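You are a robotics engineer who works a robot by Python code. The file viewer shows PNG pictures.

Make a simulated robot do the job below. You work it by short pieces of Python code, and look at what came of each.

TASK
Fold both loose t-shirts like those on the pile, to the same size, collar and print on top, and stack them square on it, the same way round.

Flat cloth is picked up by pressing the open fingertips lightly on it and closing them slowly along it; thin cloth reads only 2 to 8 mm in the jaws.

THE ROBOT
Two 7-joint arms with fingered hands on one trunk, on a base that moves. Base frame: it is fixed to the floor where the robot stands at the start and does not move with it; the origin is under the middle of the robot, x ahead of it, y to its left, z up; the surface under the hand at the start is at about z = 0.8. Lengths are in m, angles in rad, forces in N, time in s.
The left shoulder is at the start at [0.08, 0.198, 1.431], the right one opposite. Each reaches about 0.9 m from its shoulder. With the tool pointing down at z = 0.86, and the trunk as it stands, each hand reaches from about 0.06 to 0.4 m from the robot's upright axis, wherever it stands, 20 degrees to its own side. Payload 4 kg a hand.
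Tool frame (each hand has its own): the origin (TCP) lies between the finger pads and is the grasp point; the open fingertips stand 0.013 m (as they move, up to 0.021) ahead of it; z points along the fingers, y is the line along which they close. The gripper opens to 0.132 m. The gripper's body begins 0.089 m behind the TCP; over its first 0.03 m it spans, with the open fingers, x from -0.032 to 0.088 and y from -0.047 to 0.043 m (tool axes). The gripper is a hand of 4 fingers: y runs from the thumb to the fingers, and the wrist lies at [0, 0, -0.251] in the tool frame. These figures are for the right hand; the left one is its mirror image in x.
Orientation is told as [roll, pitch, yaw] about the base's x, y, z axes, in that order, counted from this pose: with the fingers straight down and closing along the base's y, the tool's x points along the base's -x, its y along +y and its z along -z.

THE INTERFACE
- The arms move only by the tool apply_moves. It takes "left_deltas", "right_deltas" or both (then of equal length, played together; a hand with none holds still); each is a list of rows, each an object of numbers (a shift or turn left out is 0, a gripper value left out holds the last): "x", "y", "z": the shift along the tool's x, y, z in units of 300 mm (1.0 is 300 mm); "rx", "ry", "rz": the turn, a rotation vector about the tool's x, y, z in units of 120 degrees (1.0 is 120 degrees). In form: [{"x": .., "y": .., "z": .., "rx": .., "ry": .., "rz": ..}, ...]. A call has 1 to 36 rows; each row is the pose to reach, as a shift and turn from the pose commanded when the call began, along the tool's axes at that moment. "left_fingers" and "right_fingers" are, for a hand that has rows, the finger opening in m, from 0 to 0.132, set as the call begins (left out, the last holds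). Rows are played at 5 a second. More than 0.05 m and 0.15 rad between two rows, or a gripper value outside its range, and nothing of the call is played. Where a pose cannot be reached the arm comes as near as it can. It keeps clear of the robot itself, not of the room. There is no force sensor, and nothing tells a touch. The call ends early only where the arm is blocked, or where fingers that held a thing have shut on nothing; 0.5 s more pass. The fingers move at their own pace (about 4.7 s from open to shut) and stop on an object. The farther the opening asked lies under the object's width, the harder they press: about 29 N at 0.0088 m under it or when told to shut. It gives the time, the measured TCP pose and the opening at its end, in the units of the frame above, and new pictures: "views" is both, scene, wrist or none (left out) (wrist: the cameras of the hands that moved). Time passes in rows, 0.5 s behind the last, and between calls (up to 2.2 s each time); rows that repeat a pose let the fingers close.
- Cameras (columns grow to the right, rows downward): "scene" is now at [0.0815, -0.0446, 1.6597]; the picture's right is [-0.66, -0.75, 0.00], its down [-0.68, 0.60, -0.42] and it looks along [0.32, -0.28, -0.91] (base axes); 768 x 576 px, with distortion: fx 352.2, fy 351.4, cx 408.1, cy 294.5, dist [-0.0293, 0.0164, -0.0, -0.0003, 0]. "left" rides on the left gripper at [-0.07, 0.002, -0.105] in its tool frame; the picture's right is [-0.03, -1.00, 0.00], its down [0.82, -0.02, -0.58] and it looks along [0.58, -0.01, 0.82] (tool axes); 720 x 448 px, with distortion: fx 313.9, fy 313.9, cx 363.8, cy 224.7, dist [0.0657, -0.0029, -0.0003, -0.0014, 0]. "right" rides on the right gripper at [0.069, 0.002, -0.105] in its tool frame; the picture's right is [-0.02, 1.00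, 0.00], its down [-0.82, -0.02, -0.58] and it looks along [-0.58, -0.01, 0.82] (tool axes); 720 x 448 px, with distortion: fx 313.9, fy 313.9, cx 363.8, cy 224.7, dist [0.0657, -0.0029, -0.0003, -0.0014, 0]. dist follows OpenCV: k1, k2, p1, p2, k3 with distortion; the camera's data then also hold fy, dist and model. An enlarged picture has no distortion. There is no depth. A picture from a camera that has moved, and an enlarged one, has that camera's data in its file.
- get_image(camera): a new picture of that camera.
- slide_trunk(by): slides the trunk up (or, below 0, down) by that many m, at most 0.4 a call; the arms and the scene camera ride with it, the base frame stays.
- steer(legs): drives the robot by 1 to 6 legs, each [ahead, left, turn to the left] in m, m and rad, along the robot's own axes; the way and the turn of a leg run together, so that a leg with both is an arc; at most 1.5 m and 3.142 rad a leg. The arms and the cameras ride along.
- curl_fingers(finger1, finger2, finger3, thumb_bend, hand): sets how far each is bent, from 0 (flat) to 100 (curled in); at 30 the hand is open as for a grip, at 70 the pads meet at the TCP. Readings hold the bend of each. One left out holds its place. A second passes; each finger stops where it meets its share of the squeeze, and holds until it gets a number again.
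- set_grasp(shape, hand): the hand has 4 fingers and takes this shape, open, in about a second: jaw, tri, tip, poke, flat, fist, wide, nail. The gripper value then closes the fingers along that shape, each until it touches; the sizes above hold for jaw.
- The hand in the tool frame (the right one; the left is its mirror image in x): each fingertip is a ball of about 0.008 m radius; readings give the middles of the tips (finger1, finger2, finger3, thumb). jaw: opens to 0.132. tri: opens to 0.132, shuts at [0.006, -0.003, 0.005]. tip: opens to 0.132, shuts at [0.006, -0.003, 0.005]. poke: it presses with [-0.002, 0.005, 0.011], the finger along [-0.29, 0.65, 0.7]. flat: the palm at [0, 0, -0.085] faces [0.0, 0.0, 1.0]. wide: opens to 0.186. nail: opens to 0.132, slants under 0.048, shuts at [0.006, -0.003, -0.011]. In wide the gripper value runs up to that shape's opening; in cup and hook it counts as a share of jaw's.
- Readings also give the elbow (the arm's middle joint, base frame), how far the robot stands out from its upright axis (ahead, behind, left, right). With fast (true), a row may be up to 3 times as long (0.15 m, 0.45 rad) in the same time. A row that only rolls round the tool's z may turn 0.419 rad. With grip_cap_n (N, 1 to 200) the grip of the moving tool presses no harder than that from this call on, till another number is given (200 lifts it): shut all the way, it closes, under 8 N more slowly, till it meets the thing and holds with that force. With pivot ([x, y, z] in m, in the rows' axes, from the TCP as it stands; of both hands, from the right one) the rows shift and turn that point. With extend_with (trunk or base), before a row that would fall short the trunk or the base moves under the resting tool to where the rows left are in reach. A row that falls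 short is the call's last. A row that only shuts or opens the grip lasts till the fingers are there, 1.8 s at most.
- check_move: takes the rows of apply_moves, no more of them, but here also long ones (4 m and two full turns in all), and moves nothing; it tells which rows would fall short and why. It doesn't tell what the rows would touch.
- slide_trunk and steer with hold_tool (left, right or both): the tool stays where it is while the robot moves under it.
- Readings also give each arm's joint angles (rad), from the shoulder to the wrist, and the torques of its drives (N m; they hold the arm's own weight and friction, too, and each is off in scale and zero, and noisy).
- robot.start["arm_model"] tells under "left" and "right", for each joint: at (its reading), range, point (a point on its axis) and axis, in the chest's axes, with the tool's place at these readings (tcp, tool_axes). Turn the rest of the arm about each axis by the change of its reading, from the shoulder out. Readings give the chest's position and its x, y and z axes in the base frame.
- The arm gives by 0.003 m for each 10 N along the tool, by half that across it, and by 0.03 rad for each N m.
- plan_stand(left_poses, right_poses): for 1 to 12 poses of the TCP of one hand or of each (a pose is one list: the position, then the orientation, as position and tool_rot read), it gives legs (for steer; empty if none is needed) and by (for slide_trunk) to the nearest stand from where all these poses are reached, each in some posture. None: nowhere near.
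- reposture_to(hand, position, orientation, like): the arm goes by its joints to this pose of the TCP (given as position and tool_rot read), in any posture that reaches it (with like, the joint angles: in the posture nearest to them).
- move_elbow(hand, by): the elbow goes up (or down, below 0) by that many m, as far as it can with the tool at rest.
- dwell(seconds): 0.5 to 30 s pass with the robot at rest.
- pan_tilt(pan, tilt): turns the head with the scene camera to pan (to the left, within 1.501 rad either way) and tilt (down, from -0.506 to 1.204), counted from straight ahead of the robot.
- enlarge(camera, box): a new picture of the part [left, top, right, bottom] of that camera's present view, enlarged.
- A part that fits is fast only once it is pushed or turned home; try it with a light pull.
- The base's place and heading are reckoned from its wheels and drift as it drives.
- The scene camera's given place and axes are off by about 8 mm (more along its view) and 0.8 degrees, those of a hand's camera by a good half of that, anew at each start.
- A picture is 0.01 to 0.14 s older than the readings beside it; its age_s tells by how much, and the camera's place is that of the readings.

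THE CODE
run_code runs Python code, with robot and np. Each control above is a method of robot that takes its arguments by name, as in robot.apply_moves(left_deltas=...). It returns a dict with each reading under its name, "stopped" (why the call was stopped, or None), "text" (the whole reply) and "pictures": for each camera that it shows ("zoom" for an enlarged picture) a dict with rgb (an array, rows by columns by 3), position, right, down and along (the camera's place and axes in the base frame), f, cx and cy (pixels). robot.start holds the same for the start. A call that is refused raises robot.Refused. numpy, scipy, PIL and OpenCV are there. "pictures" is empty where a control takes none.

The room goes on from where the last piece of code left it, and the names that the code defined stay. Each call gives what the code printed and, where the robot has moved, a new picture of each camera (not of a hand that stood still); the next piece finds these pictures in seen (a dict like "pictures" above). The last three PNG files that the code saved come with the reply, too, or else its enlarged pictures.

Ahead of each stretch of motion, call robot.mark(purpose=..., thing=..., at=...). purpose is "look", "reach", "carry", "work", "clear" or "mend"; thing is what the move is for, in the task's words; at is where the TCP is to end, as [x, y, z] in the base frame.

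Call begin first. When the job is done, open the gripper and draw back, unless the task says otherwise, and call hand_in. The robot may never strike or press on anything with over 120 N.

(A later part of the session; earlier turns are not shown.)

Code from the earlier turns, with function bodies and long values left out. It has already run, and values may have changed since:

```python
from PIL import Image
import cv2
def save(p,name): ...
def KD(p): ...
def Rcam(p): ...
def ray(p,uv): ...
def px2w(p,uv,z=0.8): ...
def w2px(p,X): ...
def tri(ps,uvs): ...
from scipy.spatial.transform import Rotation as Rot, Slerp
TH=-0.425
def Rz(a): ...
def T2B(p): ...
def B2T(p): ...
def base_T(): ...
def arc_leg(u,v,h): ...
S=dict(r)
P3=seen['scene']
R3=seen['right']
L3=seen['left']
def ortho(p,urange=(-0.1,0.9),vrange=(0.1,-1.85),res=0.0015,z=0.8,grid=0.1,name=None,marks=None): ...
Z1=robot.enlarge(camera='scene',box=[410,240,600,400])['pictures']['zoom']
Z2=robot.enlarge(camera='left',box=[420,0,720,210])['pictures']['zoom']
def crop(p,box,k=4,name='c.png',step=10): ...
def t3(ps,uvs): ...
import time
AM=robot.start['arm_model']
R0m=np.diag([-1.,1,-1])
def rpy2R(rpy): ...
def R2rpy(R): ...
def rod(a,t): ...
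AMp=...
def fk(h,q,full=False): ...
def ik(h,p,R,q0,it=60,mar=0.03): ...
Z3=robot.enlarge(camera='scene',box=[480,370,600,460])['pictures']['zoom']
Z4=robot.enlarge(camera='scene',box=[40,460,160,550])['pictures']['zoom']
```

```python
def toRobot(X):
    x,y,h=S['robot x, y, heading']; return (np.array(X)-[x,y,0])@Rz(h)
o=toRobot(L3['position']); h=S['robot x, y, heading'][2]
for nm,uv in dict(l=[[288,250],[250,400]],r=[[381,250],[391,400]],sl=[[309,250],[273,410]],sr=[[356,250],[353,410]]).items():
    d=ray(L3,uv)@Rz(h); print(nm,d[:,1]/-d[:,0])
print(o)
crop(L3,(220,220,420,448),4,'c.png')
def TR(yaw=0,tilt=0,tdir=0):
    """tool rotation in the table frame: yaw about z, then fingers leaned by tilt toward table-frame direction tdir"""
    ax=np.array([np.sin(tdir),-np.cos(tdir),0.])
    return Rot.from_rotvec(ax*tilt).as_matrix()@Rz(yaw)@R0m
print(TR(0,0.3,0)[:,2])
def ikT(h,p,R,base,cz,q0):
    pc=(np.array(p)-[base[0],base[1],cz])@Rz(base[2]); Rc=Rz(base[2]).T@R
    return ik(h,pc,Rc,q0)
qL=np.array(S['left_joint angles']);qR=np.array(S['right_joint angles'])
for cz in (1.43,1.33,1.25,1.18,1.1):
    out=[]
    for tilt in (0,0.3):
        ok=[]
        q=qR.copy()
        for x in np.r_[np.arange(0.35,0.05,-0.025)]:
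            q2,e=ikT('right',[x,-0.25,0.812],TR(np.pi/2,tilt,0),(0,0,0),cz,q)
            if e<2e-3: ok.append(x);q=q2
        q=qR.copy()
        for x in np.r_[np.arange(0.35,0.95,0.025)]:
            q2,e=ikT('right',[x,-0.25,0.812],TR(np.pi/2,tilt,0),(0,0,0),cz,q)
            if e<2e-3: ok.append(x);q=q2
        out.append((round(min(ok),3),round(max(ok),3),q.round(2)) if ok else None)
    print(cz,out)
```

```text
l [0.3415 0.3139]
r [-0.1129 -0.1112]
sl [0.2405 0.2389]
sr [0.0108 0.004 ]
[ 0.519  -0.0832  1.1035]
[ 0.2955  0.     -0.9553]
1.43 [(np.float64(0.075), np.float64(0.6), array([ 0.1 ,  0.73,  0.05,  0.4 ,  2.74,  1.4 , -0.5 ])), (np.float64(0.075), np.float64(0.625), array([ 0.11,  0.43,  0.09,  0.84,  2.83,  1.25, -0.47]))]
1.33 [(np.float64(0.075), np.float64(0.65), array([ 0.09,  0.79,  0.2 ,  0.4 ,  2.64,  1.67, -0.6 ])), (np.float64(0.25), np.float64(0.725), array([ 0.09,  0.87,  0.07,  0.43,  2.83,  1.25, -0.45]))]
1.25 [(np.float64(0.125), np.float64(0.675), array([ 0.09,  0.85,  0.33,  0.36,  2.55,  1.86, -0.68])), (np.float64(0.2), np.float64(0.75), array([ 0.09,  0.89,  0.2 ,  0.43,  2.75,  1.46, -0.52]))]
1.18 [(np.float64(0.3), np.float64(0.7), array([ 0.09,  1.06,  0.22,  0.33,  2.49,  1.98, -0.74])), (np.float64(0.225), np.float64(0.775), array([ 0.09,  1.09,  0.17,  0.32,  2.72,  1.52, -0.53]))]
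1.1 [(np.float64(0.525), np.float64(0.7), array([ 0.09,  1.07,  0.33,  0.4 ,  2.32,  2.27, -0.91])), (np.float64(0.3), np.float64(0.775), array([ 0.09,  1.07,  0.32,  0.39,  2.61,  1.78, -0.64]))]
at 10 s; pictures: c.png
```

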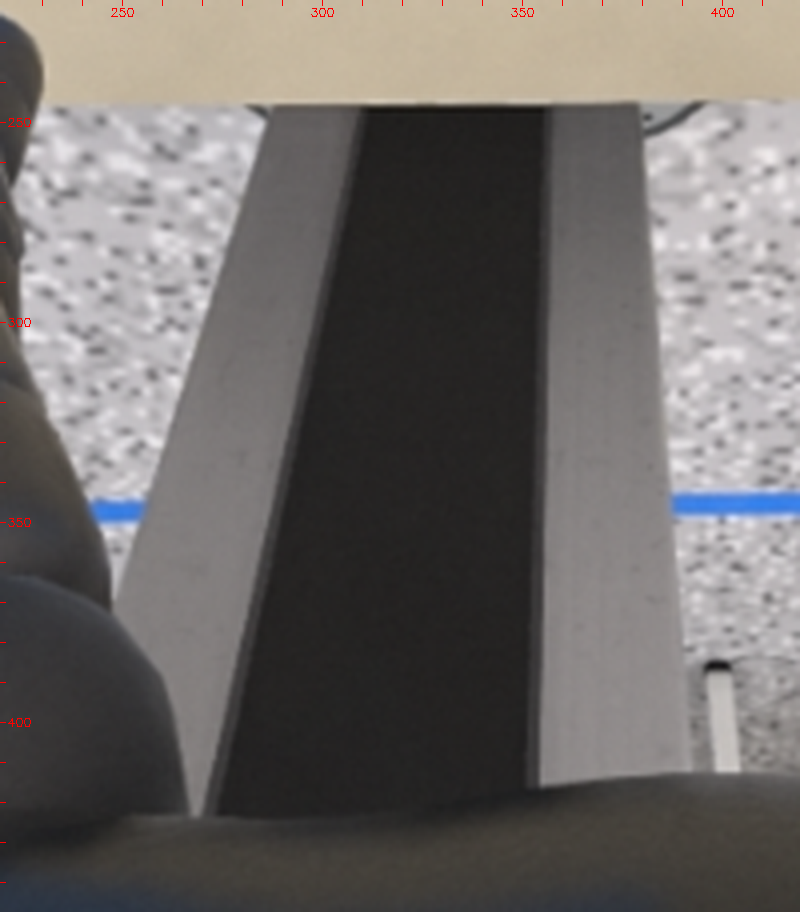

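```python
HN={'L':'left','R':'right'}
CMD={}
def meas(h):
    n=HN[h]; return B2T(S[n+'_position']), Rz(TH).T@rpy2R(S[n+'_tool_rot'])
def sync():
    for h in 'LR': CMD[h]=meas(h)
sync()
def ang(Ra,Rb): return np.linalg.norm(Rot.from_matrix(Ra.T@Rb).as_rotvec())
def ease(n):
    t=np.linspace(0,1,n+1)[1:]; return 0.5*t+0.5*(3*t*t-2*t**3)
from scipy.interpolate import PchipInterpolator
def path(ways,v=0.035,w=0.11,n=None,start=None,eased=True):
    """ways: {hand:[(p,R),...]} equal length; smooth path from the commanded poses"""
    st=start or CMD
    W={h:[st[h]]+[(np.array(p,float),R) for p,R in ways[h]] for h in ways}
    m=len(next(iter(W.values())))
    seg=[max(1e-3,max(max(np.linalg.norm(W[h][i+1][0]-W[h][i][0])/v,ang(W[h][i][1],W[h][i+1][1])/w) for h in W)) for i in range(m-1)]
    s=np.r_[0,np.cumsum(seg)]
    N=n or max(2,int(np.ceil(s[-1])))
    while True:
        ts=np.minimum((ease(N) if eased else np.linspace(0,1,N+1)[1:])*s[-1],s[-1]); out={};ok=True
        for h in W:
            P=PchipInterpolator(s,np.array([a for a,b in W[h]]))(ts)
            Rs=Slerp(s,Rot.from_matrix([b for a,b in W[h]]))(ts).as_matrix()
            out[h]=list(zip(P,Rs)); pr=st[h]
            for q in out[h]:
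                if np.linalg.norm(q[0]-pr[0])>0.049 or ang(q[1],pr[1])>0.147: ok=False
                pr=q
        if ok: return out
        N+=1
def rows(h,tr):
    p0,Rr=CMD[h];o=[]
    for p,R in tr:
        d=Rr.T@(p-p0)/0.3; rv=Rot.from_matrix(Rr.T@R).as_rotvec()/np.radians(120)
        o.append(dict(x=float(d[0]),y=float(d[1]),z=float(d[2]),rx=float(rv[0]),ry=float(rv[1]),rz=float(rv[2])))
    return o
def sim(tr,base=None,cz=None,q0=None,verbose=True):
    base=base_T() if base is None else base; cz=S['chest position'][2] if cz is None else cz;res={}
    for h in tr:
        q=np.array(q0[h] if q0 else S[HN[h]+'_joint angles']);es=[];dq=0;zmin=9
        for p,R in tr[h]:
            q2,e=ikT(HN[h],p,R,base,cz,q);es.append(e);dq=max(dq,np.abs(q2-q).max());q=q2
            zmin=min(zmin,fk(HN[h],q,True)[2][2:6,2].min()+cz)
        res[h]=q
        if verbose: print(h,'maxerr %.4f at %d/%d'%(max(es),int(np.argmax(es)),len(es)),'dq %.2f'%dq,'zmin %.2f'%zmin,q.round(2))
    return res
def chk(tr):
    r=robot.check_move(**{HN[h]+'_deltas':rows(h,tr[h][:36]) for h in tr}); print(r['text'])
def status():
    print('t',S['time'],'base',base_T().round(3),'chest',S['chest position'][2],'stopped',S.get('stopped'))
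    for h in 'LR':
        p,R=meas(h); print(h,p.round(4),'err',((p-CMD[h][0])*1000).round(1),'%.3f'%ang(R,CMD[h][1]),'w',S[HN[h]+'_gripper_width'],'tipz',[t[2] for t in S[HN[h]+'_fingertips']],'q',S[HN[h]+'_joint angles'])
def go(tr,fL=None,fR=None,views=None,**kw):
    global S
    n=len(next(iter(tr.values()))); k=int(np.ceil(n/36)); cuts=np.linspace(0,n,k+1).astype(int)
    for i in range(k):
        part={h:tr[h][cuts[i]:cuts[i+1]] for h in tr}
        a={HN[h]+'_deltas':rows(h,part[h]) for h in part}
        if i==0:
            if fL is not None: a['left_fingers']=fL
            if fR is not None: a['right_fingers']=fR
        if views and i==k-1: a['views']=views
        r=robot.apply_moves(**a,**kw); S=dict(r)
        if r['stopped']:
            print('STOPPED',r['stopped']); sync(); return r
        for h in part: CMD[h]=part[h][-1]
    return r
def drive(u,v,h=0,**kw):
    global S
    r=robot.steer(legs=[arc_leg(u,v,h)],**kw); S=dict(r); sync()
    if r['stopped']: print('STOPPED',r['stopped'])
    return r
def trunk(z,**kw):
    global S
    r=robot.slide_trunk(by=float(z-S['chest position'][2]),**kw); S=dict(r); sync()
    if r['stopped']: print('STOPPED',r['stopped'])
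    return r
def mark(purpose,thing,p): robot.mark(purpose=purpose,thing=thing,at=[round(float(x),4) for x in T2B(p)])
def pT(p,uv,z=0.8): return B2T(px2w(p,uv,z))
# test
for yl,yr in ((np.pi/2+0.55,np.pi/2),(-np.pi/2+0.55,np.pi/2),(-np.pi/2+0.55,-np.pi/2)):
  for b in ((-0.14,-0.98,0),):
    db=np.r_[np.array(b[:2])-base_T()[:2],0]
    st={h:(CMD[h][0]+db,CMD[h][1]) for h in 'LR'}
    t1=path({'L':[([0.07,-0.74,1.08],TR(yl))],'R':[([0.19,-1.215,1.08],TR(yr))]},start=st)
    print(yl,yr,b,len(t1['L'])); q=sim(t1,b,1.43)
    st={h:(t1[h][-1][0]-[0,0,0.18],t1[h][-1][1]) for h in 'LR'}
    yl2=yl-1.1
    t2=path({'L':[([0.07,-0.74,0.815],TR(yl)),([0.27,-0.74,0.99],TR(yl-0.55)),([0.46,-0.74,0.83],TR(yl2,0.4,np.pi))],'R':[([0.19,-1.215,0.815],TR(yr)),([0.27,-1.215,0.89],TR(yr)),([0.35,-1.215,0.83],TR(yr,0.4,np.pi))]},start=st)
    q=sim(t2,b,1.25,q)
```

```text
2.1207963267948964 1.5707963267948966 (-0.14, -0.98, 0) 20
L maxerr 0.0261 at 19/20 dq 0.12 zmin 1.18 [ 0.3  -1.12  0.87  2.36  1.87  2.83 -1.02]
R maxerr 0.0002 at 13/20 dq 0.08 zmin 1.20 [ 0.15 -1.1   1.63  1.51  1.94  2.76 -1.36]
L maxerr 0.0681 at 10/21 dq 0.63 zmin 0.97 [ 0.07  1.28 -0.21  0.33  2.31  2.24 -1.42]
R maxerr 0.0002 at 3/21 dq 0.17 zmin 0.99 [ 0.08  0.2   1.1   0.35  1.88  2.79 -1.32]
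-1.0207963267948965 1.5707963267948966 (-0.14, -0.98, 0) 15
L maxerr 0.1018 at 14/15 dq 0.24 zmin 1.19 [-0.6  -1.12  0.62  2.54  1.95  2.53 -2.97]
R maxerr 0.0003 at 9/15 dq 0.10 zmin 1.20 [ 0.15 -1.1   1.63  1.51  1.94  2.76 -1.35]
L maxerr 0.3460 at 20/21 dq 1.26 zmin 0.98 [-0.38 -0.33  1.63  0.06  2.27  1.45 -2.97]
R maxerr 0.0002 at 3/21 dq 0.17 zmin 0.99 [ 0.08  0.2   1.1   0.35  1.88  2.79 -1.32]
-1.0207963267948965 -1.5707963267948966 (-0.14, -0.98, 0) 15
L maxerr 0.1018 at 14/15 dq 0.24 zmin 1.19 [-0.6  -1.12  0.62  2.54  1.95  2.53 -2.97]
R maxerr 0.0003 at 10/15 dq 0.17 zmin 1.19 [ 0.15 -1.07  1.59  1.53  1.87  2.83  1.72]
L maxerr 0.3460 at 20/21 dq 1.26 zmin 0.98 [-0.38 -0.33  1.63  0.06  2.27  1.45 -2.97]
R maxerr 0.0003 at 3/21 dq 0.19 zmin 0.98 [0.08 0.2  1.1  0.35 1.88 2.79 1.82]
at 10 s; pictures: none, as the robot has not moved
```

```python
yl=np.pi/2+0.5; yr=np.pi/2
for bu in (-0.14,-0.17,-0.2):
  for cz in (1.31,1.27):
    b=(bu,-0.99,0)
    db=np.r_[np.array(b[:2])-base_T()[:2],cz-S['chest position'][2]]
    st={h:(CMD[h][0]+db,CMD[h][1]) for h in 'LR'}
    t1=path({'L':[([0.07,-0.75,0.90],TR(yl)),([0.07,-0.75,0.815],TR(yl)),([0.27,-0.75,0.99],TR(yl-0.5)),([0.46,-0.75,0.83],TR(yl-1.0))],
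             'R':[([0.19,-1.215,0.90],TR(yr)),([0.19,-1.215,0.815],TR(yr)),([0.27,-1.215,0.89],TR(yr)),([0.35,-1.215,0.83],TR(yr))]},start=st)
    print(b,cz); q=sim(t1,b,cz)
```

```text
(-0.14, -0.99, 0) 1.31
L maxerr 0.0162 at 30/42 dq 0.41 zmin 1.02 [ 0.08  0.36  0.58  0.74  2.44  2.07 -1.28]
R maxerr 0.0003 at 25/42 dq 0.18 zmin 1.03 [ 0.07 -0.24  1.04  0.96  2.36  2.21 -0.85]
(-0.14, -0.99, 0) 1.27
L maxerr 0.0452 at 30/42 dq 0.45 zmin 0.98 [ 0.08  0.33  0.69  0.75  2.35  2.22 -1.37]
R maxerr 0.0003 at 31/42 dq 0.22 zmin 1.01 [ 0.07 -0.26  1.15  0.96  2.27  2.35 -0.95]
(-0.17, -0.99, 0) 1.31
L maxerr 0.0114 at 30/42 dq 0.41 zmin 1.01 [ 0.07  0.54  0.45  0.62  2.49  1.97 -1.22]
R maxerr 0.0003 at 25/42 dq 0.19 zmin 1.03 [ 0.07 -0.1   0.97  0.87  2.38  2.17 -0.82]
(-0.17, -0.99, 0) 1.27
L maxerr 0.0411 at 30/42 dq 0.36 zmin 0.98 [ 0.07  0.51  0.56  0.64  2.41  2.12 -1.3 ]
R maxerr 0.0003 at 25/42 dq 0.21 zmin 1.01 [ 0.07 -0.12  1.09  0.86  2.29  2.31 -0.91]
(-0.2, -0.99, 0) 1.31
L maxerr 0.0027 at 30/42 dq 0.37 zmin 1.00 [ 0.07  0.78  0.25  0.48  2.57  1.83 -1.15]
R maxerr 0.0003 at 0/42 dq 0.18 zmin 1.03 [ 0.06  0.05  0.89  0.77  2.41  2.12 -0.79]
(-0.2, -0.99, 0) 1.27
L maxerr 0.0324 at 30/42 dq 0.32 zmin 0.98 [ 0.07  0.72  0.38  0.53  2.48  1.99 -1.23]
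R maxerr 0.0003 at 0/42 dq 0.21 zmin 1.01 [ 0.06  0.03  1.    0.77  2.33  2.26 -0.87]
at 10 s; pictures: none, as the robot has not moved
```

```python
import itertools
# planar analysis: tool and wrist in the arm's plane
m=AMp['right']
q=m['at'].copy(); q[0]=0.0
G=[]
for a in np.linspace(m['rg'][1,0]+.03,m['rg'][1,1]-.03,40):
  for b in np.linspace(m['rg'][2,0]+.03,m['rg'][2,1]-.03,26):
    for c in np.linspace(m['rg'][3,0]+.03,m['rg'][3,1]-.03,30):
        q[1:4]=a,b,c; p,R,pts,axs=fk('right',q,True); G.append((pts[5][0]-0.0776,pts[5][2],np.arctan2(-axs[4][2],-axs[4][0]),a,b,c))
G=np.array(G); print(np.linalg.norm(m['tcp']-m['pt'][5]), G[:,0].max())
for tilt in (-0.3,0,0.3,0.6,1.0,1.57):
    te=-np.pi/2+tilt
    d=np.abs((G[:,2]-te+np.pi)%(2*np.pi)-np.pi); ok=d<np.radians(117)
    X=G[ok,0]+0.251*np.cos(te); Z=G[ok,1]+0.251*np.sin(te)
    print('tilt',tilt)
    for z in np.arange(0.3,-0.8,-0.05):
        s=np.abs(Z-z)<0.006
        if s.any():
            xs=np.sort(X[s]); br=np.where(np.diff(xs)>0.04)[0]; segs=zip(np.r_[0,br+1],np.r_[br,len(xs)-1])
            print('  dz %.2f'%z,' '.join('[%.2f %.2f]'%(xs[a],xs[b]) for a,b in segs),end=';')
    print()
```

```text
0.25130039793044495 0.6470481241084757
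tilt -0.3
  dz 0.30 [-0.10 0.24];  dz 0.25 [-0.20 0.34];  dz 0.20 [-0.26 0.40];  dz 0.15 [-0.30 0.44];  dz 0.10 [-0.33 0.48];  dz 0.05 [-0.35 0.51];  dz 0.00 [-0.36 0.53];  dz -0.05 [-0.33 0.54];  dz -0.10 [-0.24 0.56];  dz -0.15 [-0.20 0.57];  dz -0.20 [-0.18 -0.14] [-0.01 0.57];  dz -0.25 [0.01 0.57];  dz -0.30 [0.03 0.57];  dz -0.35 [-0.70 -0.70] [0.02 0.56];  dz -0.40 [0.00 0.55];  dz -0.45 [-0.01 0.54];  dz -0.50 [-0.07 0.52];  dz -0.55 [-0.16 0.49];  dz -0.60 [-0.19 0.47];  dz -0.65 [-0.17 0.43];  dz -0.70 [-0.13 0.38];  dz -0.75 [-0.08 0.33];
tilt 0
  dz 0.30 [-0.00 0.28];  dz 0.25 [-0.11 0.39];  dz 0.20 [-0.17 0.46];  dz 0.15 [-0.22 0.51];  dz 0.10 [-0.26 0.55];  dz 0.05 [-0.28 0.57];  dz 0.00 [-0.29 0.60];  dz -0.05 [-0.29 0.61];  dz -0.10 [-0.29 0.63];  dz -0.15 [-0.21 0.64];  dz -0.20 [-0.14 -0.06] [0.06 0.64];  dz -0.25 [-0.11 -0.08] [0.09 0.65];  dz -0.30 [0.10 0.64];  dz -0.35 [0.10 0.64];  dz -0.40 [-0.62 -0.62] [0.09 0.63];  dz -0.45 [-0.61 -0.61] [0.06 0.62];  dz -0.50 [-0.60 -0.59] [0.02 0.60];  dz -0.55 [-0.57 -0.56] [-0.04 0.57];  dz -0.60 [-0.02 0.55];  dz -0.65 [0.03 0.51];  dz -0.70 [0.08 0.45];  dz -0.75 [0.20 0.34];
tilt 0.3
  dz 0.30 [0.05 0.39];  dz 0.25 [-0.05 0.48];  dz 0.20 [-0.11 0.55];  dz 0.15 [-0.15 0.59];  dz 0.10 [-0.18 0.63];  dz 0.05 [-0.20 0.65];  dz 0.00 [-0.21 0.68];  dz -0.05 [-0.20 0.69];  dz -0.10 [-0.20 0.71];  dz -0.15 [-0.18 0.71];  dz -0.20 [-0.15 0.01] [0.14 0.72];  dz -0.25 [-0.06 -0.00] [0.16 0.72];  dz -0.30 [-0.01 -0.01] [0.18 0.72];  dz -0.35 [-0.55 -0.55] [0.17 0.71];  dz -0.40 [-0.55 -0.54] [0.15 0.70];  dz -0.45 [-0.54 -0.52] [0.14 0.68];  dz -0.50 [-0.52 -0.51] [0.08 0.66];  dz -0.55 [-0.50 -0.48] [0.11 0.61];  dz -0.60 [-0.46 -0.45] [0.17 0.56];  dz -0.65 [-0.43 -0.41] [0.35 0.41];  dz -0.70 [-0.38 -0.36];
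tilt 0.6
  dz 0.30 [0.04 0.52];  dz 0.25 [-0.02 0.59];  dz 0.20 [-0.08 0.64];  dz 0.15 [-0.11 0.68];  dz 0.10 [-0.14 0.71];  dz 0.05 [-0.15 0.74];  dz 0.00 [-0.14 0.76];  dz -0.05 [-0.13 0.77];  dz -0.10 [-0.12 0.78];  dz -0.15 [-0.10 0.09] [0.19 0.79];  dz -0.20 [-0.08 0.06] [0.22 0.79];  dz -0.25 [0.01 0.07] [0.24 0.78];  dz -0.30 [0.24 0.77];  dz -0.35 [-0.48 -0.48] [0.23 0.75];  dz -0.40 [-0.47 -0.46] [0.22 0.72];  dz -0.45 [-0.46 -0.45] [0.23 0.68];  dz -0.50 [-0.43 -0.42] [0.31 0.61];  dz -0.55 [-0.41 -0.38];  dz -0.60 [-0.37 -0.35];  dz -0.65 [-0.33 -0.31];  dz -0.70 [-0.28 -0.26];  dz -0.75 [-0.21 -0.19];
tilt 1.0
  dz 0.30 [0.02 0.68];  dz 0.25 [-0.02 0.73];  dz 0.20 [-0.05 0.76];  dz 0.15 [-0.06 0.79];  dz 0.10 [-0.07 0.81];  dz 0.05 [-0.07 0.83];  dz 0.00 [-0.06 0.83];  dz -0.05 [-0.04 0.83];  dz -0.10 [-0.01 0.14] [0.28 0.81];  dz -0.15 [0.01 0.13] [0.31 0.79];  dz -0.20 [0.07 0.16] [0.31 0.76];  dz -0.25 [0.31 0.73];  dz -0.30 [-0.41 -0.41] [0.35 0.66];  dz -0.35 [-0.40 -0.39];  dz -0.40 [-0.38 -0.37];  dz -0.45 [-0.35 -0.35];  dz -0.50 [-0.32 -0.29];  dz -0.55 [-0.28 -0.18];  dz -0.60 [-0.24 -0.16];  dz -0.65 [-0.19 -0.10];  dz -0.70 [-0.11 -0.01];  dz -0.75 [0.00 0.06];
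tilt 1.57
  dz 0.30 [-0.03 0.75];  dz 0.25 [-0.04 0.75];  dz 0.20 [-0.04 0.74];  dz 0.15 [-0.04 0.73];  dz 0.10 [-0.02 0.70];  dz 0.05 [0.00 0.19] [0.31 0.67];  dz 0.00 [0.05 0.17] [0.35 0.62];  dz -0.05 [0.09 0.19] [0.40 0.54];  dz -0.10 [-0.37 -0.37] [0.21 0.23];  dz -0.15 [-0.37 -0.37];  dz -0.20 [-0.36 -0.36];  dz -0.25 [-0.35 -0.34];  dz -0.30 [-0.32 -0.30];  dz -0.35 [-0.29 -0.27];  dz -0.40 [-0.26 -0.16];  dz -0.45 [-0.22 -0.12] [-0.08 0.06];  dz -0.50 [-0.16 0.10];  dz -0.55 [-0.09 0.30] [0.56 0.56];  dz -0.60 [0.00 0.49];  dz -0.65 [0.20 0.30];
at 10 s; pictures: none, as the robot has not moved
```

```python
G[:,2]=(G[:,2]+2*np.pi)%(2*np.pi)-np.pi
for tilt in (-0.3,0,0.3,0.6,1.0,1.57):
    te=-np.pi/2+tilt
    d=np.abs((G[:,2]-te+np.pi)%(2*np.pi)-np.pi); ok=d<np.radians(117)
    X=G[ok,0]+0.251*np.cos(te); Z=G[ok,1]+0.251*np.sin(te)
    print('tilt',tilt)
    for z in np.arange(0.5,-0.8,-0.05):
        s=(np.abs(Z-z)<0.006)&(X>-0.05)
        if s.any():
            xs=np.sort(X[s]); br=np.where(np.diff(xs)>0.04)[0]; segs=zip(np.r_[0,br+1],np.r_[br,len(xs)-1])
            print(' dz %.2f'%z,' '.join('[%.2f %.2f]'%(xs[a],xs[b]) for a,b in segs),end=';')
    print()
```

```text
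tilt -0.3
 dz 0.20 [-0.05 -0.01]; dz 0.15 [-0.05 0.02]; dz 0.10 [-0.05 0.04]; dz 0.05 [-0.05 0.06]; dz 0.00 [-0.05 0.06]; dz -0.05 [-0.04 0.05]; dz -0.10 [-0.05 0.02]; dz -0.15 [-0.05 -0.04] [0.56 0.56]; dz -0.20 [0.56 0.57]; dz -0.25 [0.56 0.57]; dz -0.30 [0.54 0.57]; dz -0.35 [0.48 0.56]; dz -0.40 [0.37 0.55]; dz -0.45 [-0.01 -0.00] [0.18 0.54]; dz -0.50 [-0.05 0.52]; dz -0.55 [-0.03 0.49]; dz -0.60 [-0.04 0.47]; dz -0.65 [-0.04 0.43]; dz -0.70 [-0.04 0.38]; dz -0.75 [-0.05 0.33];
tilt 0
 dz 0.15 [-0.04 -0.04]; dz 0.10 [-0.04 0.04]; dz 0.05 [-0.04 0.05]; dz 0.00 [-0.05 0.05] [0.59 0.59]; dz -0.05 [-0.05 0.06] [0.60 0.61]; dz -0.10 [-0.05 0.04] [0.60 0.63]; dz -0.15 [-0.05 0.01] [0.58 0.64]; dz -0.20 [0.54 0.64]; dz -0.25 [0.49 0.65]; dz -0.30 [0.44 0.64]; dz -0.35 [-0.04 -0.02] [0.25 0.27] [0.32 0.64]; dz -0.40 [0.09 0.10] [0.18 0.63]; dz -0.45 [0.06 0.62]; dz -0.50 [0.02 0.60]; dz -0.55 [-0.04 0.57]; dz -0.60 [-0.05 0.55]; dz -0.65 [-0.04 0.51]; dz -0.70 [-0.03 0.46]; dz -0.75 [-0.05 0.42];
tilt 0.3
 dz 0.15 [0.59 0.59]; dz 0.10 [-0.05 -0.03] [0.61 0.63]; dz 0.05 [-0.05 0.04] [0.59 0.65]; dz 0.00 [-0.04 0.07] [0.57 0.68]; dz -0.05 [-0.05 0.08] [0.54 0.69]; dz -0.10 [-0.05 0.07] [0.53 0.71]; dz -0.15 [-0.05 0.05] [0.50 0.71]; dz -0.20 [-0.05 0.01] [0.49 0.72]; dz -0.25 [-0.05 -0.00] [0.43 0.72]; dz -0.30 [-0.05 0.02] [0.21 0.72]; dz -0.35 [0.17 0.71]; dz -0.40 [0.15 0.70]; dz -0.45 [0.14 0.69]; dz -0.50 [0.08 0.67]; dz -0.55 [-0.01 0.64]; dz -0.60 [-0.04 0.61]; dz -0.65 [-0.04 0.57]; dz -0.70 [-0.04 0.53]; dz -0.75 [-0.04 0.48];
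tilt 0.6
 dz 0.25 [0.56 0.59]; dz 0.20 [0.57 0.64]; dz 0.15 [0.56 0.68]; dz 0.10 [0.55 0.71]; dz 0.05 [0.54 0.74]; dz 0.00 [-0.05 0.07] [0.54 0.76]; dz -0.05 [-0.05 0.09] [0.52 0.77]; dz -0.10 [-0.05 0.10] [0.48 0.78]; dz -0.15 [-0.05 0.08] [0.41 0.79]; dz -0.20 [-0.04 0.06] [0.22 0.79]; dz -0.25 [-0.02 0.08] [0.24 0.79]; dz -0.30 [0.07 0.12] [0.24 0.78]; dz -0.35 [0.23 0.77]; dz -0.40 [0.22 0.76]; dz -0.45 [0.18 0.74]; dz -0.50 [0.10 0.72]; dz -0.55 [0.02 0.69]; dz -0.60 [-0.04 0.66]; dz -0.65 [-0.02 0.62]; dz -0.70 [-0.05 0.57]; dz -0.75 [-0.05 0.49];
tilt 1.0
 dz 0.40 [0.44 0.54]; dz 0.35 [0.46 0.62]; dz 0.30 [0.46 0.68]; dz 0.25 [0.48 0.73]; dz 0.20 [0.49 0.76]; dz 0.15 [0.49 0.79]; dz 0.10 [0.48 0.81]; dz 0.05 [0.46 0.83]; dz 0.00 [0.41 0.84]; dz -0.05 [-0.04 0.13] [0.25 0.85]; dz -0.10 [-0.01 0.13] [0.28 0.86]; dz -0.15 [0.01 0.13] [0.31 0.86]; dz -0.20 [0.07 0.16] [0.31 0.85]; dz -0.25 [0.31 0.85]; dz -0.30 [0.29 0.84]; dz -0.35 [0.26 0.82]; dz -0.40 [0.22 0.80]; dz -0.45 [0.13 0.78]; dz -0.50 [0.07 0.74]; dz -0.55 [-0.05 0.71]; dz -0.60 [-0.03 0.67]; dz -0.65 [-0.05 0.61]; dz -0.70 [-0.04 0.53]; dz -0.75 [0.00 0.43];
tilt 1.57
 dz 0.50 [0.21 0.65]; dz 0.45 [0.28 0.71]; dz 0.40 [0.32 0.76]; dz 0.35 [0.36 0.80]; dz 0.30 [0.36 0.82]; dz 0.25 [0.35 0.85]; dz 0.20 [0.35 0.87]; dz 0.15 [0.32 0.88]; dz 0.10 [0.23 0.89]; dz 0.05 [0.31 0.90]; dz 0.00 [0.34 0.90]; dz -0.05 [0.12 0.19] [0.35 0.90]; dz -0.10 [0.21 0.23] [0.35 0.89]; dz -0.15 [0.34 0.88]; dz -0.20 [0.31 0.87]; dz -0.25 [0.27 0.85]; dz -0.30 [0.19 0.83]; dz -0.35 [0.13 0.80]; dz -0.40 [0.04 0.76]; dz -0.45 [-0.03 0.72]; dz -0.50 [-0.05 0.67]; dz -0.55 [-0.05 0.60]; dz -0.60 [0.00 0.51]; dz -0.65 [0.20 0.30];
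at 10 s; pictures: none, as the robot has not moved
```

```python
b=(-0.11,-0.99,0)
db=np.r_[np.array(b[:2])-base_T()[:2],0]
st={h:(CMD[h][0]+db,CMD[h][1]) for h in 'LR'}
t1=path({'L':[([0.07,-0.75,0.90],TR(yl)),([0.07,-0.75,0.815],TR(yl)),([0.27,-0.75,0.99],TR(yl-0.5)),([0.46,-0.75,0.83],TR(yl-1.0))],
         'R':[([0.19,-1.215,0.90],TR(yr)),([0.19,-1.215,0.815],TR(yr)),([0.27,-1.215,0.89],TR(yr)),([0.35,-1.215,0.83],TR(yr))]},start=st)
q=sim(t1,b,1.428)
mark('reach','blue t-shirt',st['L'][0])
t0=time.time()
r=drive(-0.11,-0.99,0.012); status(); print(time.time()-t0)
r=robot.pan_tilt(pan=0,tilt=1.15); S=dict(r)
```

```text
L maxerr 0.0003 at 19/41 dq 0.22 zmin 1.07 [ 0.08  0.43  0.18  0.82  2.61  1.72 -1.11]
R maxerr 0.0003 at 8/41 dq 0.16 zmin 1.07 [ 0.07 -0.19  0.68  1.02  2.56  1.84 -0.66]
t 12.7 base [-0.113 -0.983  0.011] chest 1.4274 stopped None
L [ 0.3403 -1.0625  0.9989] err [0. 0. 0.] 0.000 w 0.132 tipz [0.0058, 0.0051, 0.0049, 0.0049] q [-0.648, 0.033, 0.916, 0.937, 2.222, 2.416, -1.841]
R [ 0.2352 -1.3711  1.0464] err [0. 0. 0.] 0.000 w 0.132 tipz [0.005, 0.0054, 0.0046, 0.0044] q [0.635, -0.672, 1.407, 1.295, 1.943, 2.756, -0.265]
2.4643361568450928
at 14 s; pictures: scene, right, left
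```

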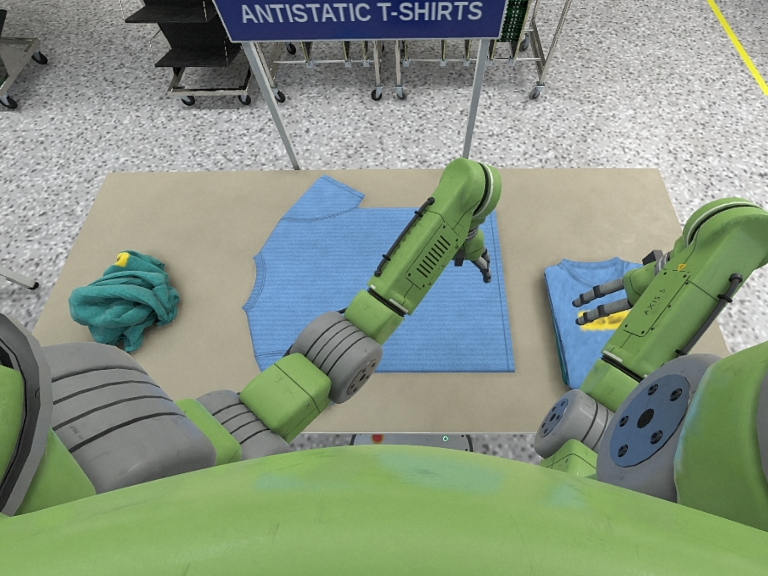

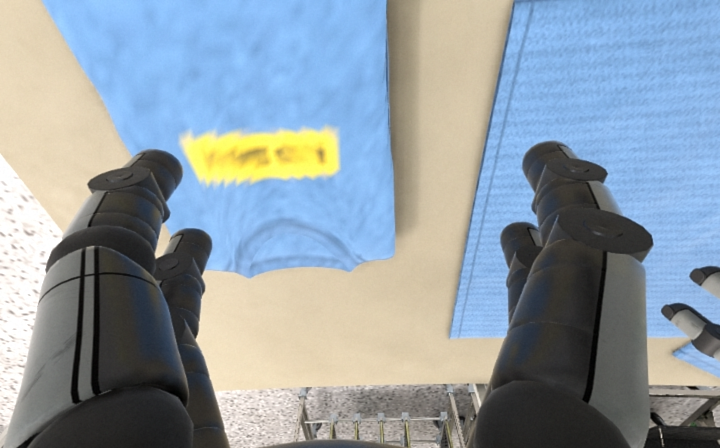

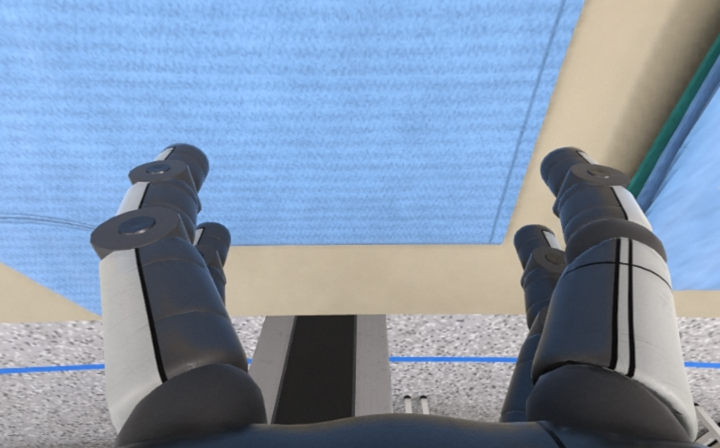

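```python
P4=seen['scene'];R4=seen['right'];L4=seen['left']
ortho(P4,name='o.png')
print('table',pT(P4,[[108,172],[657,167],[330,432],[520,433],[35,330],[720,330]]))
print('scene',pT(P4,[[326,176],[364,196],[358,208],[515,372],[254,257],[244,307]]))
print('right',pT(R4,[[450,338],[514,2],[671,353],[200,390],[480,384]]))
print('left',pT(L4,[[508,244],[20,314],[400,315],[700,319]]))
print(t3([P4,R4,L4],[[515,372],[514,2],[508,244]]))
print(t3([P4,R4],[[364,196],[671,353]]))
```

```text
table [[ 0.7785 -0.015   0.8   ]
 [ 0.8227 -1.7741  0.8   ]
 [ 0.0166 -0.8079  0.8   ]
 [ 0.0203 -1.2401  0.8   ]
 [ 0.2486 -0.0213  0.8   ]
 [ 0.2731 -1.7852  0.8   ]]
scene [[ 0.7673 -0.7165  0.8   ]
 [ 0.6894 -0.8415  0.8   ]
 [ 0.6441 -0.8265  0.8   ]
 [ 0.1594 -1.2433  0.8   ]
 [ 0.4717 -0.5463  0.8   ]
 [ 0.3201 -0.5491  0.8   ]]
right [[ 0.663  -1.2218  0.8   ]
 [ 0.1711 -1.239   0.8   ]
 [ 0.696  -0.8319  0.8   ]
 [ 0.8236 -1.7158  0.8   ]
 [ 0.8146 -1.1398  0.8   ]]
left [[ 0.1714 -1.2493  0.8   ]
 [ 0.0246 -0.6109  0.8   ]
 [ 0.0316 -1.132   0.8   ]
 [ 0.0514 -1.5468  0.8   ]]
(array([ 0.1674, -1.2442,  0.8001]), [[0.0, -3.3], [-4.8, -5.1], [-5.2, 2.4]])
(array([ 0.6845, -0.8428,  0.8069]), [[0.1, -0.2], [0.1, -0.4]])
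at 14 s; pictures: o.png
```

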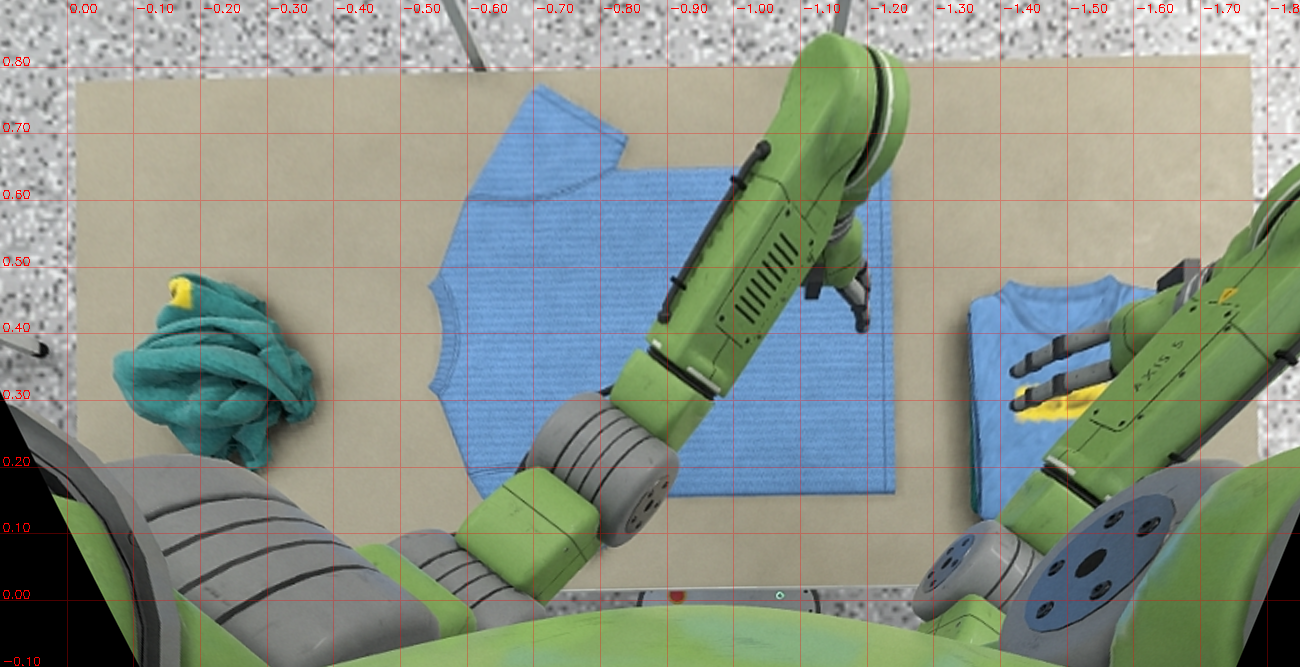

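```python
yl=np.pi/2+0.585; yr=np.pi/2+0.012
tr=path({'L':[([0.17,-0.82,0.95],TR(yl*0.7)),([0.091,-0.742,0.885],TR(yl))],'R':[([0.215,-1.25,0.96],TR(yr*0.7)),([0.206,-1.215,0.885],TR(yr))]})
sim(tr); chk(tr)
```

```text
L maxerr 0.0002 at 0/20 dq 0.10 zmin 1.12 [ 0.3  -0.87  0.41  2.1   2.48  2.   -0.39]
R maxerr 0.0003 at 16/20 dq 0.05 zmin 1.12 [ 0.16 -0.82  0.95  1.51  2.48  2.01 -0.83]
left hand would fall short: row 18, 19, 20 (row 18: the arm would meet the robot's body; short by 0.02 m and 0.087 rad; no clear posture reaches the last pose from here; it does with the base 0.071 m ahead and 0.071 to the left; it does with the tool turned by [-0.035, 0.262, 0.0] rad about the base axes; with extend_with the robot looks for a place from which the rows are in reach)
left fingertips at the last pose, as now bent (base frame): [[0.15, -0.314, 0.88], [0.156, -0.35, 0.88], [0.302, -0.326, 0.881], [0.297, -0.291, 0.881]]
right fingertips at the last pose, as now bent (base frame): [[0.061, -0.785, 0.881], [0.075, -0.752, 0.881], [0.211, -0.812, 0.881], [0.196, -0.845, 0.881]]
at 14 s; pictures: scene
```

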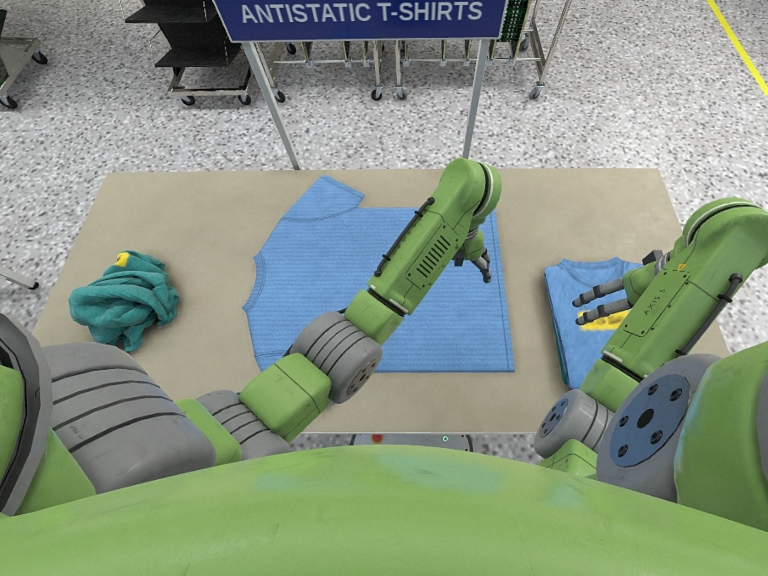

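```python
def probe(h,way,full=False):
    tr=path({h:way},v=0.048,w=0.14,eased=False)
    t=tr[h]
    if len(t)>36:
        idx=np.unique(np.linspace(0,len(t)-1,36).round().astype(int)); t=[t[i] for i in idx]
    r=robot.check_move(**{HN[h]+'_deltas':rows(h,t)})
    return r['text'] if full else (r['text'].split('\n')[0][:230],len(t))
for du,dv,z in ((0,0,0.815),(0.03,0,0.815),(0.06,0,0.815),(0.06,0,0.885),(0.09,0,0.885),(0,-0.07,0.885),(0,-0.07,0.815),(0,-0.12,0.885)):
    print(du,dv,z,probe('L',[([0.2+du,-0.82+dv,0.92],TR(yl*0.7)),([0.091+du,-0.742+dv,z],TR(yl))]))
print(probe('L',[([0.5,-0.75,0.815],TR(yl))]))
print(probe('R',[([0.5,-1.2,0.815],TR(yr))]))
print(probe('R',[([0.45,-1.2,0.815],TR(yr))]))
```

```text
0 0 0.815 ("left hand would fall short: row 15, 16 (row 15: the arm would meet the robot's body; short by 0.022 m and 0.07 rad; no clear posture reaches the last pose from here; it does with the base 0.071 m ahead and 0.071 to the left; it do", 16)
0.03 0 0.815 ("left hand would fall short: row 15, 16 (row 15: the arm would meet the robot's body; short by 0.01 m and 0.035 rad; no clear posture reaches the last pose from here; it does with the base 0.071 m ahead and 0.071 to the left; it do", 16)
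0.06 0 0.815 ("left hand would fall short: row 16 (row 16: the arm would meet the robot's body; short by 0.005 m and 0.017 rad; the last pose is in reach with the trunk moved by -0.15 m; with extend_with the robot looks for a place from which th", 16)
0.06 0 0.885 ("left hand would fall short: row 16 (row 16: the arm would meet the robot's body; short by 0.011 m and 0.052 rad; the last pose is in reach with the trunk moved by -0.05 m; with extend_with the robot looks for a place from which th", 16)
0.09 0 0.885 ('every row is in reach', 16)
0 -0.07 0.885 ('every row is in reach', 16)
0 -0.07 0.815 ('every row is in reach', 16)
0 -0.12 0.885 ('every row is in reach', 16)
('every row is in reach', 16)
('every row is in reach', 12)
('every row is in reach', 12)
at 14 s; pictures: scene
```

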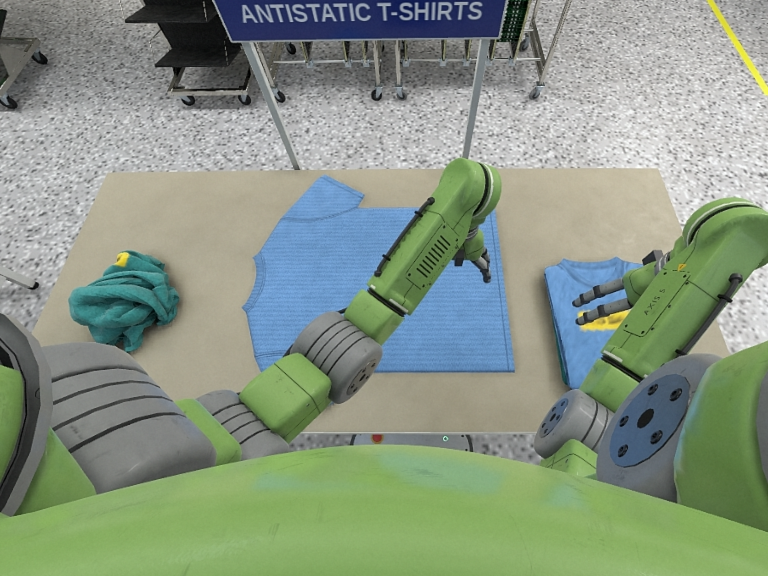

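```python
for du,dv in ((0.0,-0.06),(0.02,-0.06),(0.02,-0.08)):
    d=np.array([du,dv,0])
    print(du,dv,probe('L',[(np.array(p)+d,R) for p,R in [([0.17,-0.82,0.95],TR(yl*0.7)),([0.091,-0.742,0.885],TR(yl)),([0.091,-0.742,0.81],TR(yl)),([0.11,-0.742,0.9],TR(yl)),([0.26,-0.742,0.97],TR(np.pi/2)),([0.46,-0.742,0.82],TR(1.0))]]))
    print(du,dv,probe('R',[(np.array(p)+d,R) for p,R in [([0.215,-1.25,0.96],TR(yr*0.7)),([0.206,-1.215,0.885],TR(yr)),([0.206,-1.215,0.81],TR(yr)),([0.26,-1.215,0.88],TR(yr)),([0.36,-1.215,0.82],TR(yr))]]))
```

```text
0.0 -0.06 ('every row is in reach', 36)
0.0 -0.06 ('every row is in reach', 23)
0.02 -0.06 ('every row is in reach', 36)
0.02 -0.06 ('every row is in reach', 23)
0.02 -0.08 ('every row is in reach', 36)
0.02 -0.08 ('every row is in reach', 23)
at 14 s; pictures: scene
```

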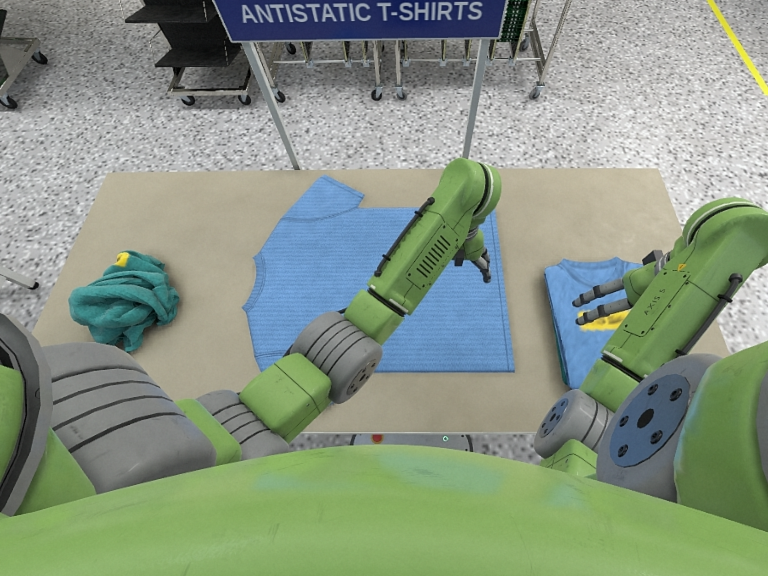

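```python
S4=dict(S)
mark('reach','blue t-shirt, near cuff and hem corner',[0.091,-0.742,0.885])
drive(-0.128,-0.91,0.012)
tr=path({'L':[([0.17,-0.80,0.95],TR(yl*0.7)),([0.091,-0.742,0.885],TR(yl))],'R':[([0.215,-1.24,0.96],TR(yr*0.7)),([0.206,-1.215,0.885],TR(yr))]})
chk(tr)
r=go(tr,fL=0.05,fR=0.05); status()
print(S['left_fingertips'],S['right_fingertips'],S['left_bend'])
```

```text
every row is in reach
left fingertips at the last pose, as now bent (base frame): [[0.151, -0.317, 0.88], [0.157, -0.353, 0.88], [0.303, -0.329, 0.881], [0.297, -0.294, 0.881]]
right fingertips at the last pose, as now bent (base frame): [[0.062, -0.788, 0.879], [0.076, -0.755, 0.879], [0.212, -0.815, 0.879], [0.197, -0.848, 0.879]]
t 20.6 base [-0.128 -0.915  0.01 ] chest 1.4237 stopped None
L [ 0.0908 -0.7451  0.8854] err [-0.2 -3.1  0.4] 0.005 w 0.0502 tipz [0.0051, 0.0048, 0.0046, 0.0046] q [-0.236, -0.819, 0.375, 2.115, 2.443, 2.059, 0.108]
R [ 0.2064 -1.2185  0.8844] err [ 0.4 -3.5 -0.6] 0.006 w 0.0502 tipz [0.0044, 0.005, 0.0048, 0.0047] q [0.429, -0.724, 0.995, 1.384, 2.461, 2.042, -1.11]
[[-0.0184, 0.0318, 0.0051], [0.0175, 0.0321, 0.0048], [0.0177, -0.032, 0.0046], [-0.0174, -0.0331, 0.0046]] [[0.018, 0.033, 0.0044], [-0.0182, 0.0341, 0.005], [-0.018, -0.0331, 0.0048], [0.0178, -0.0338, 0.0047]] [55.0, 55.0, 55.0, 55.0]
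at 21 s; pictures: scene, right, left
```

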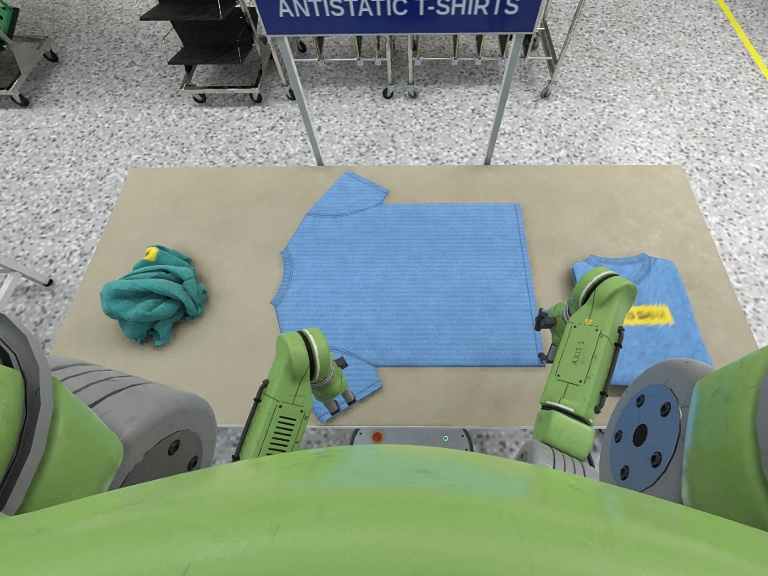

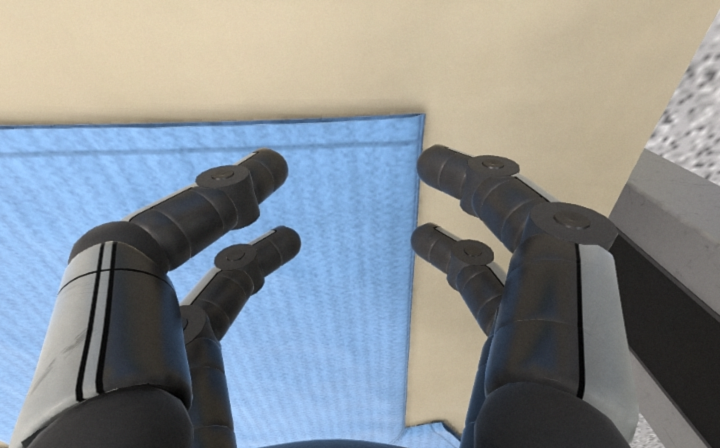

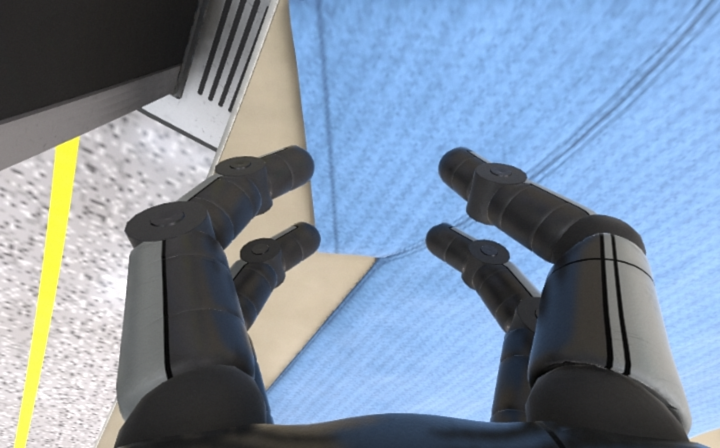

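```python
sync()
P5=seen['scene'];R5=seen['right'];L5=seen['left'];S5=dict(S)
def tips(h,S_=None):
    S_=S_ or S;n=HN[h]; return np.array(S_[n+'_fingertips'])@rpy2R(S_[n+'_tool_rot']).T+np.array(S_[n+'_position'])
def draw(p,X,name,k=1,rad=None):
    a=np.ascontiguousarray(cv2.resize(p['rgb'],None,fx=k,fy=k,interpolation=cv2.INTER_CUBIC))
    for x,uv in zip(X,w2px(p,X)):
        rr=3 if rad is None else int(rad*p['f']*k/((x-p['position'])@p['along']))
        if uv[0]>-1000: cv2.circle(a,(int((uv[0]+.5)*k),int((uv[1]+.5)*k)),rr,(255,0,0),1)
    if name: Image.fromarray(a).save(name)
    return a
Z5=robot.enlarge(camera='scene',box=[290,340,418,436])['pictures']['zoom']
Z6=robot.enlarge(camera='scene',box=[480,290,608,386])['pictures']['zoom']
draw(Z5,tips('L'),'z1.png',rad=0.008);draw(Z6,tips('R'),'z2.png',rad=0.008)
a=draw(R5,tips('R'),None,2,0.008)[200:600,400:1100];b=draw(L5,tips('L'),None,2,0.008)[200:600,400:1100]
Image.fromarray(np.vstack([a,b])).save('c.png')
print(pT(R5,[[424,114],[405,427],[441,423],[2,127]]),pT(L5,[[315,252],[377,259],[290,5]]))
print(t3([P5,R5],[[544,366],[424,114]]),t3([P5,L5,R5],[[377,366],[377,259],[405,427]]))
```

```text
[[ 0.1704 -1.2331  0.8   ]
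 [ 0.1567 -0.8281  0.8   ]
 [ 0.1113 -0.8393  0.8   ]
 [ 0.4097 -1.2249  0.8   ]] [[ 0.1117 -0.8417  0.8   ]
 [ 0.156  -0.8198  0.8   ]
 [ 0.0246 -0.712   0.8   ]]
(array([ 0.1649, -1.2365,  0.8002]), [[-1.7, -2.2], [10.3, -6.2]]) (array([ 0.1566, -0.8273,  0.7967]), [[-2.1, -0.9], [-4.9, 3.3], [-0.2, -2.5]])
at 21 s; pictures: z1.png, z2.png, c.png
```

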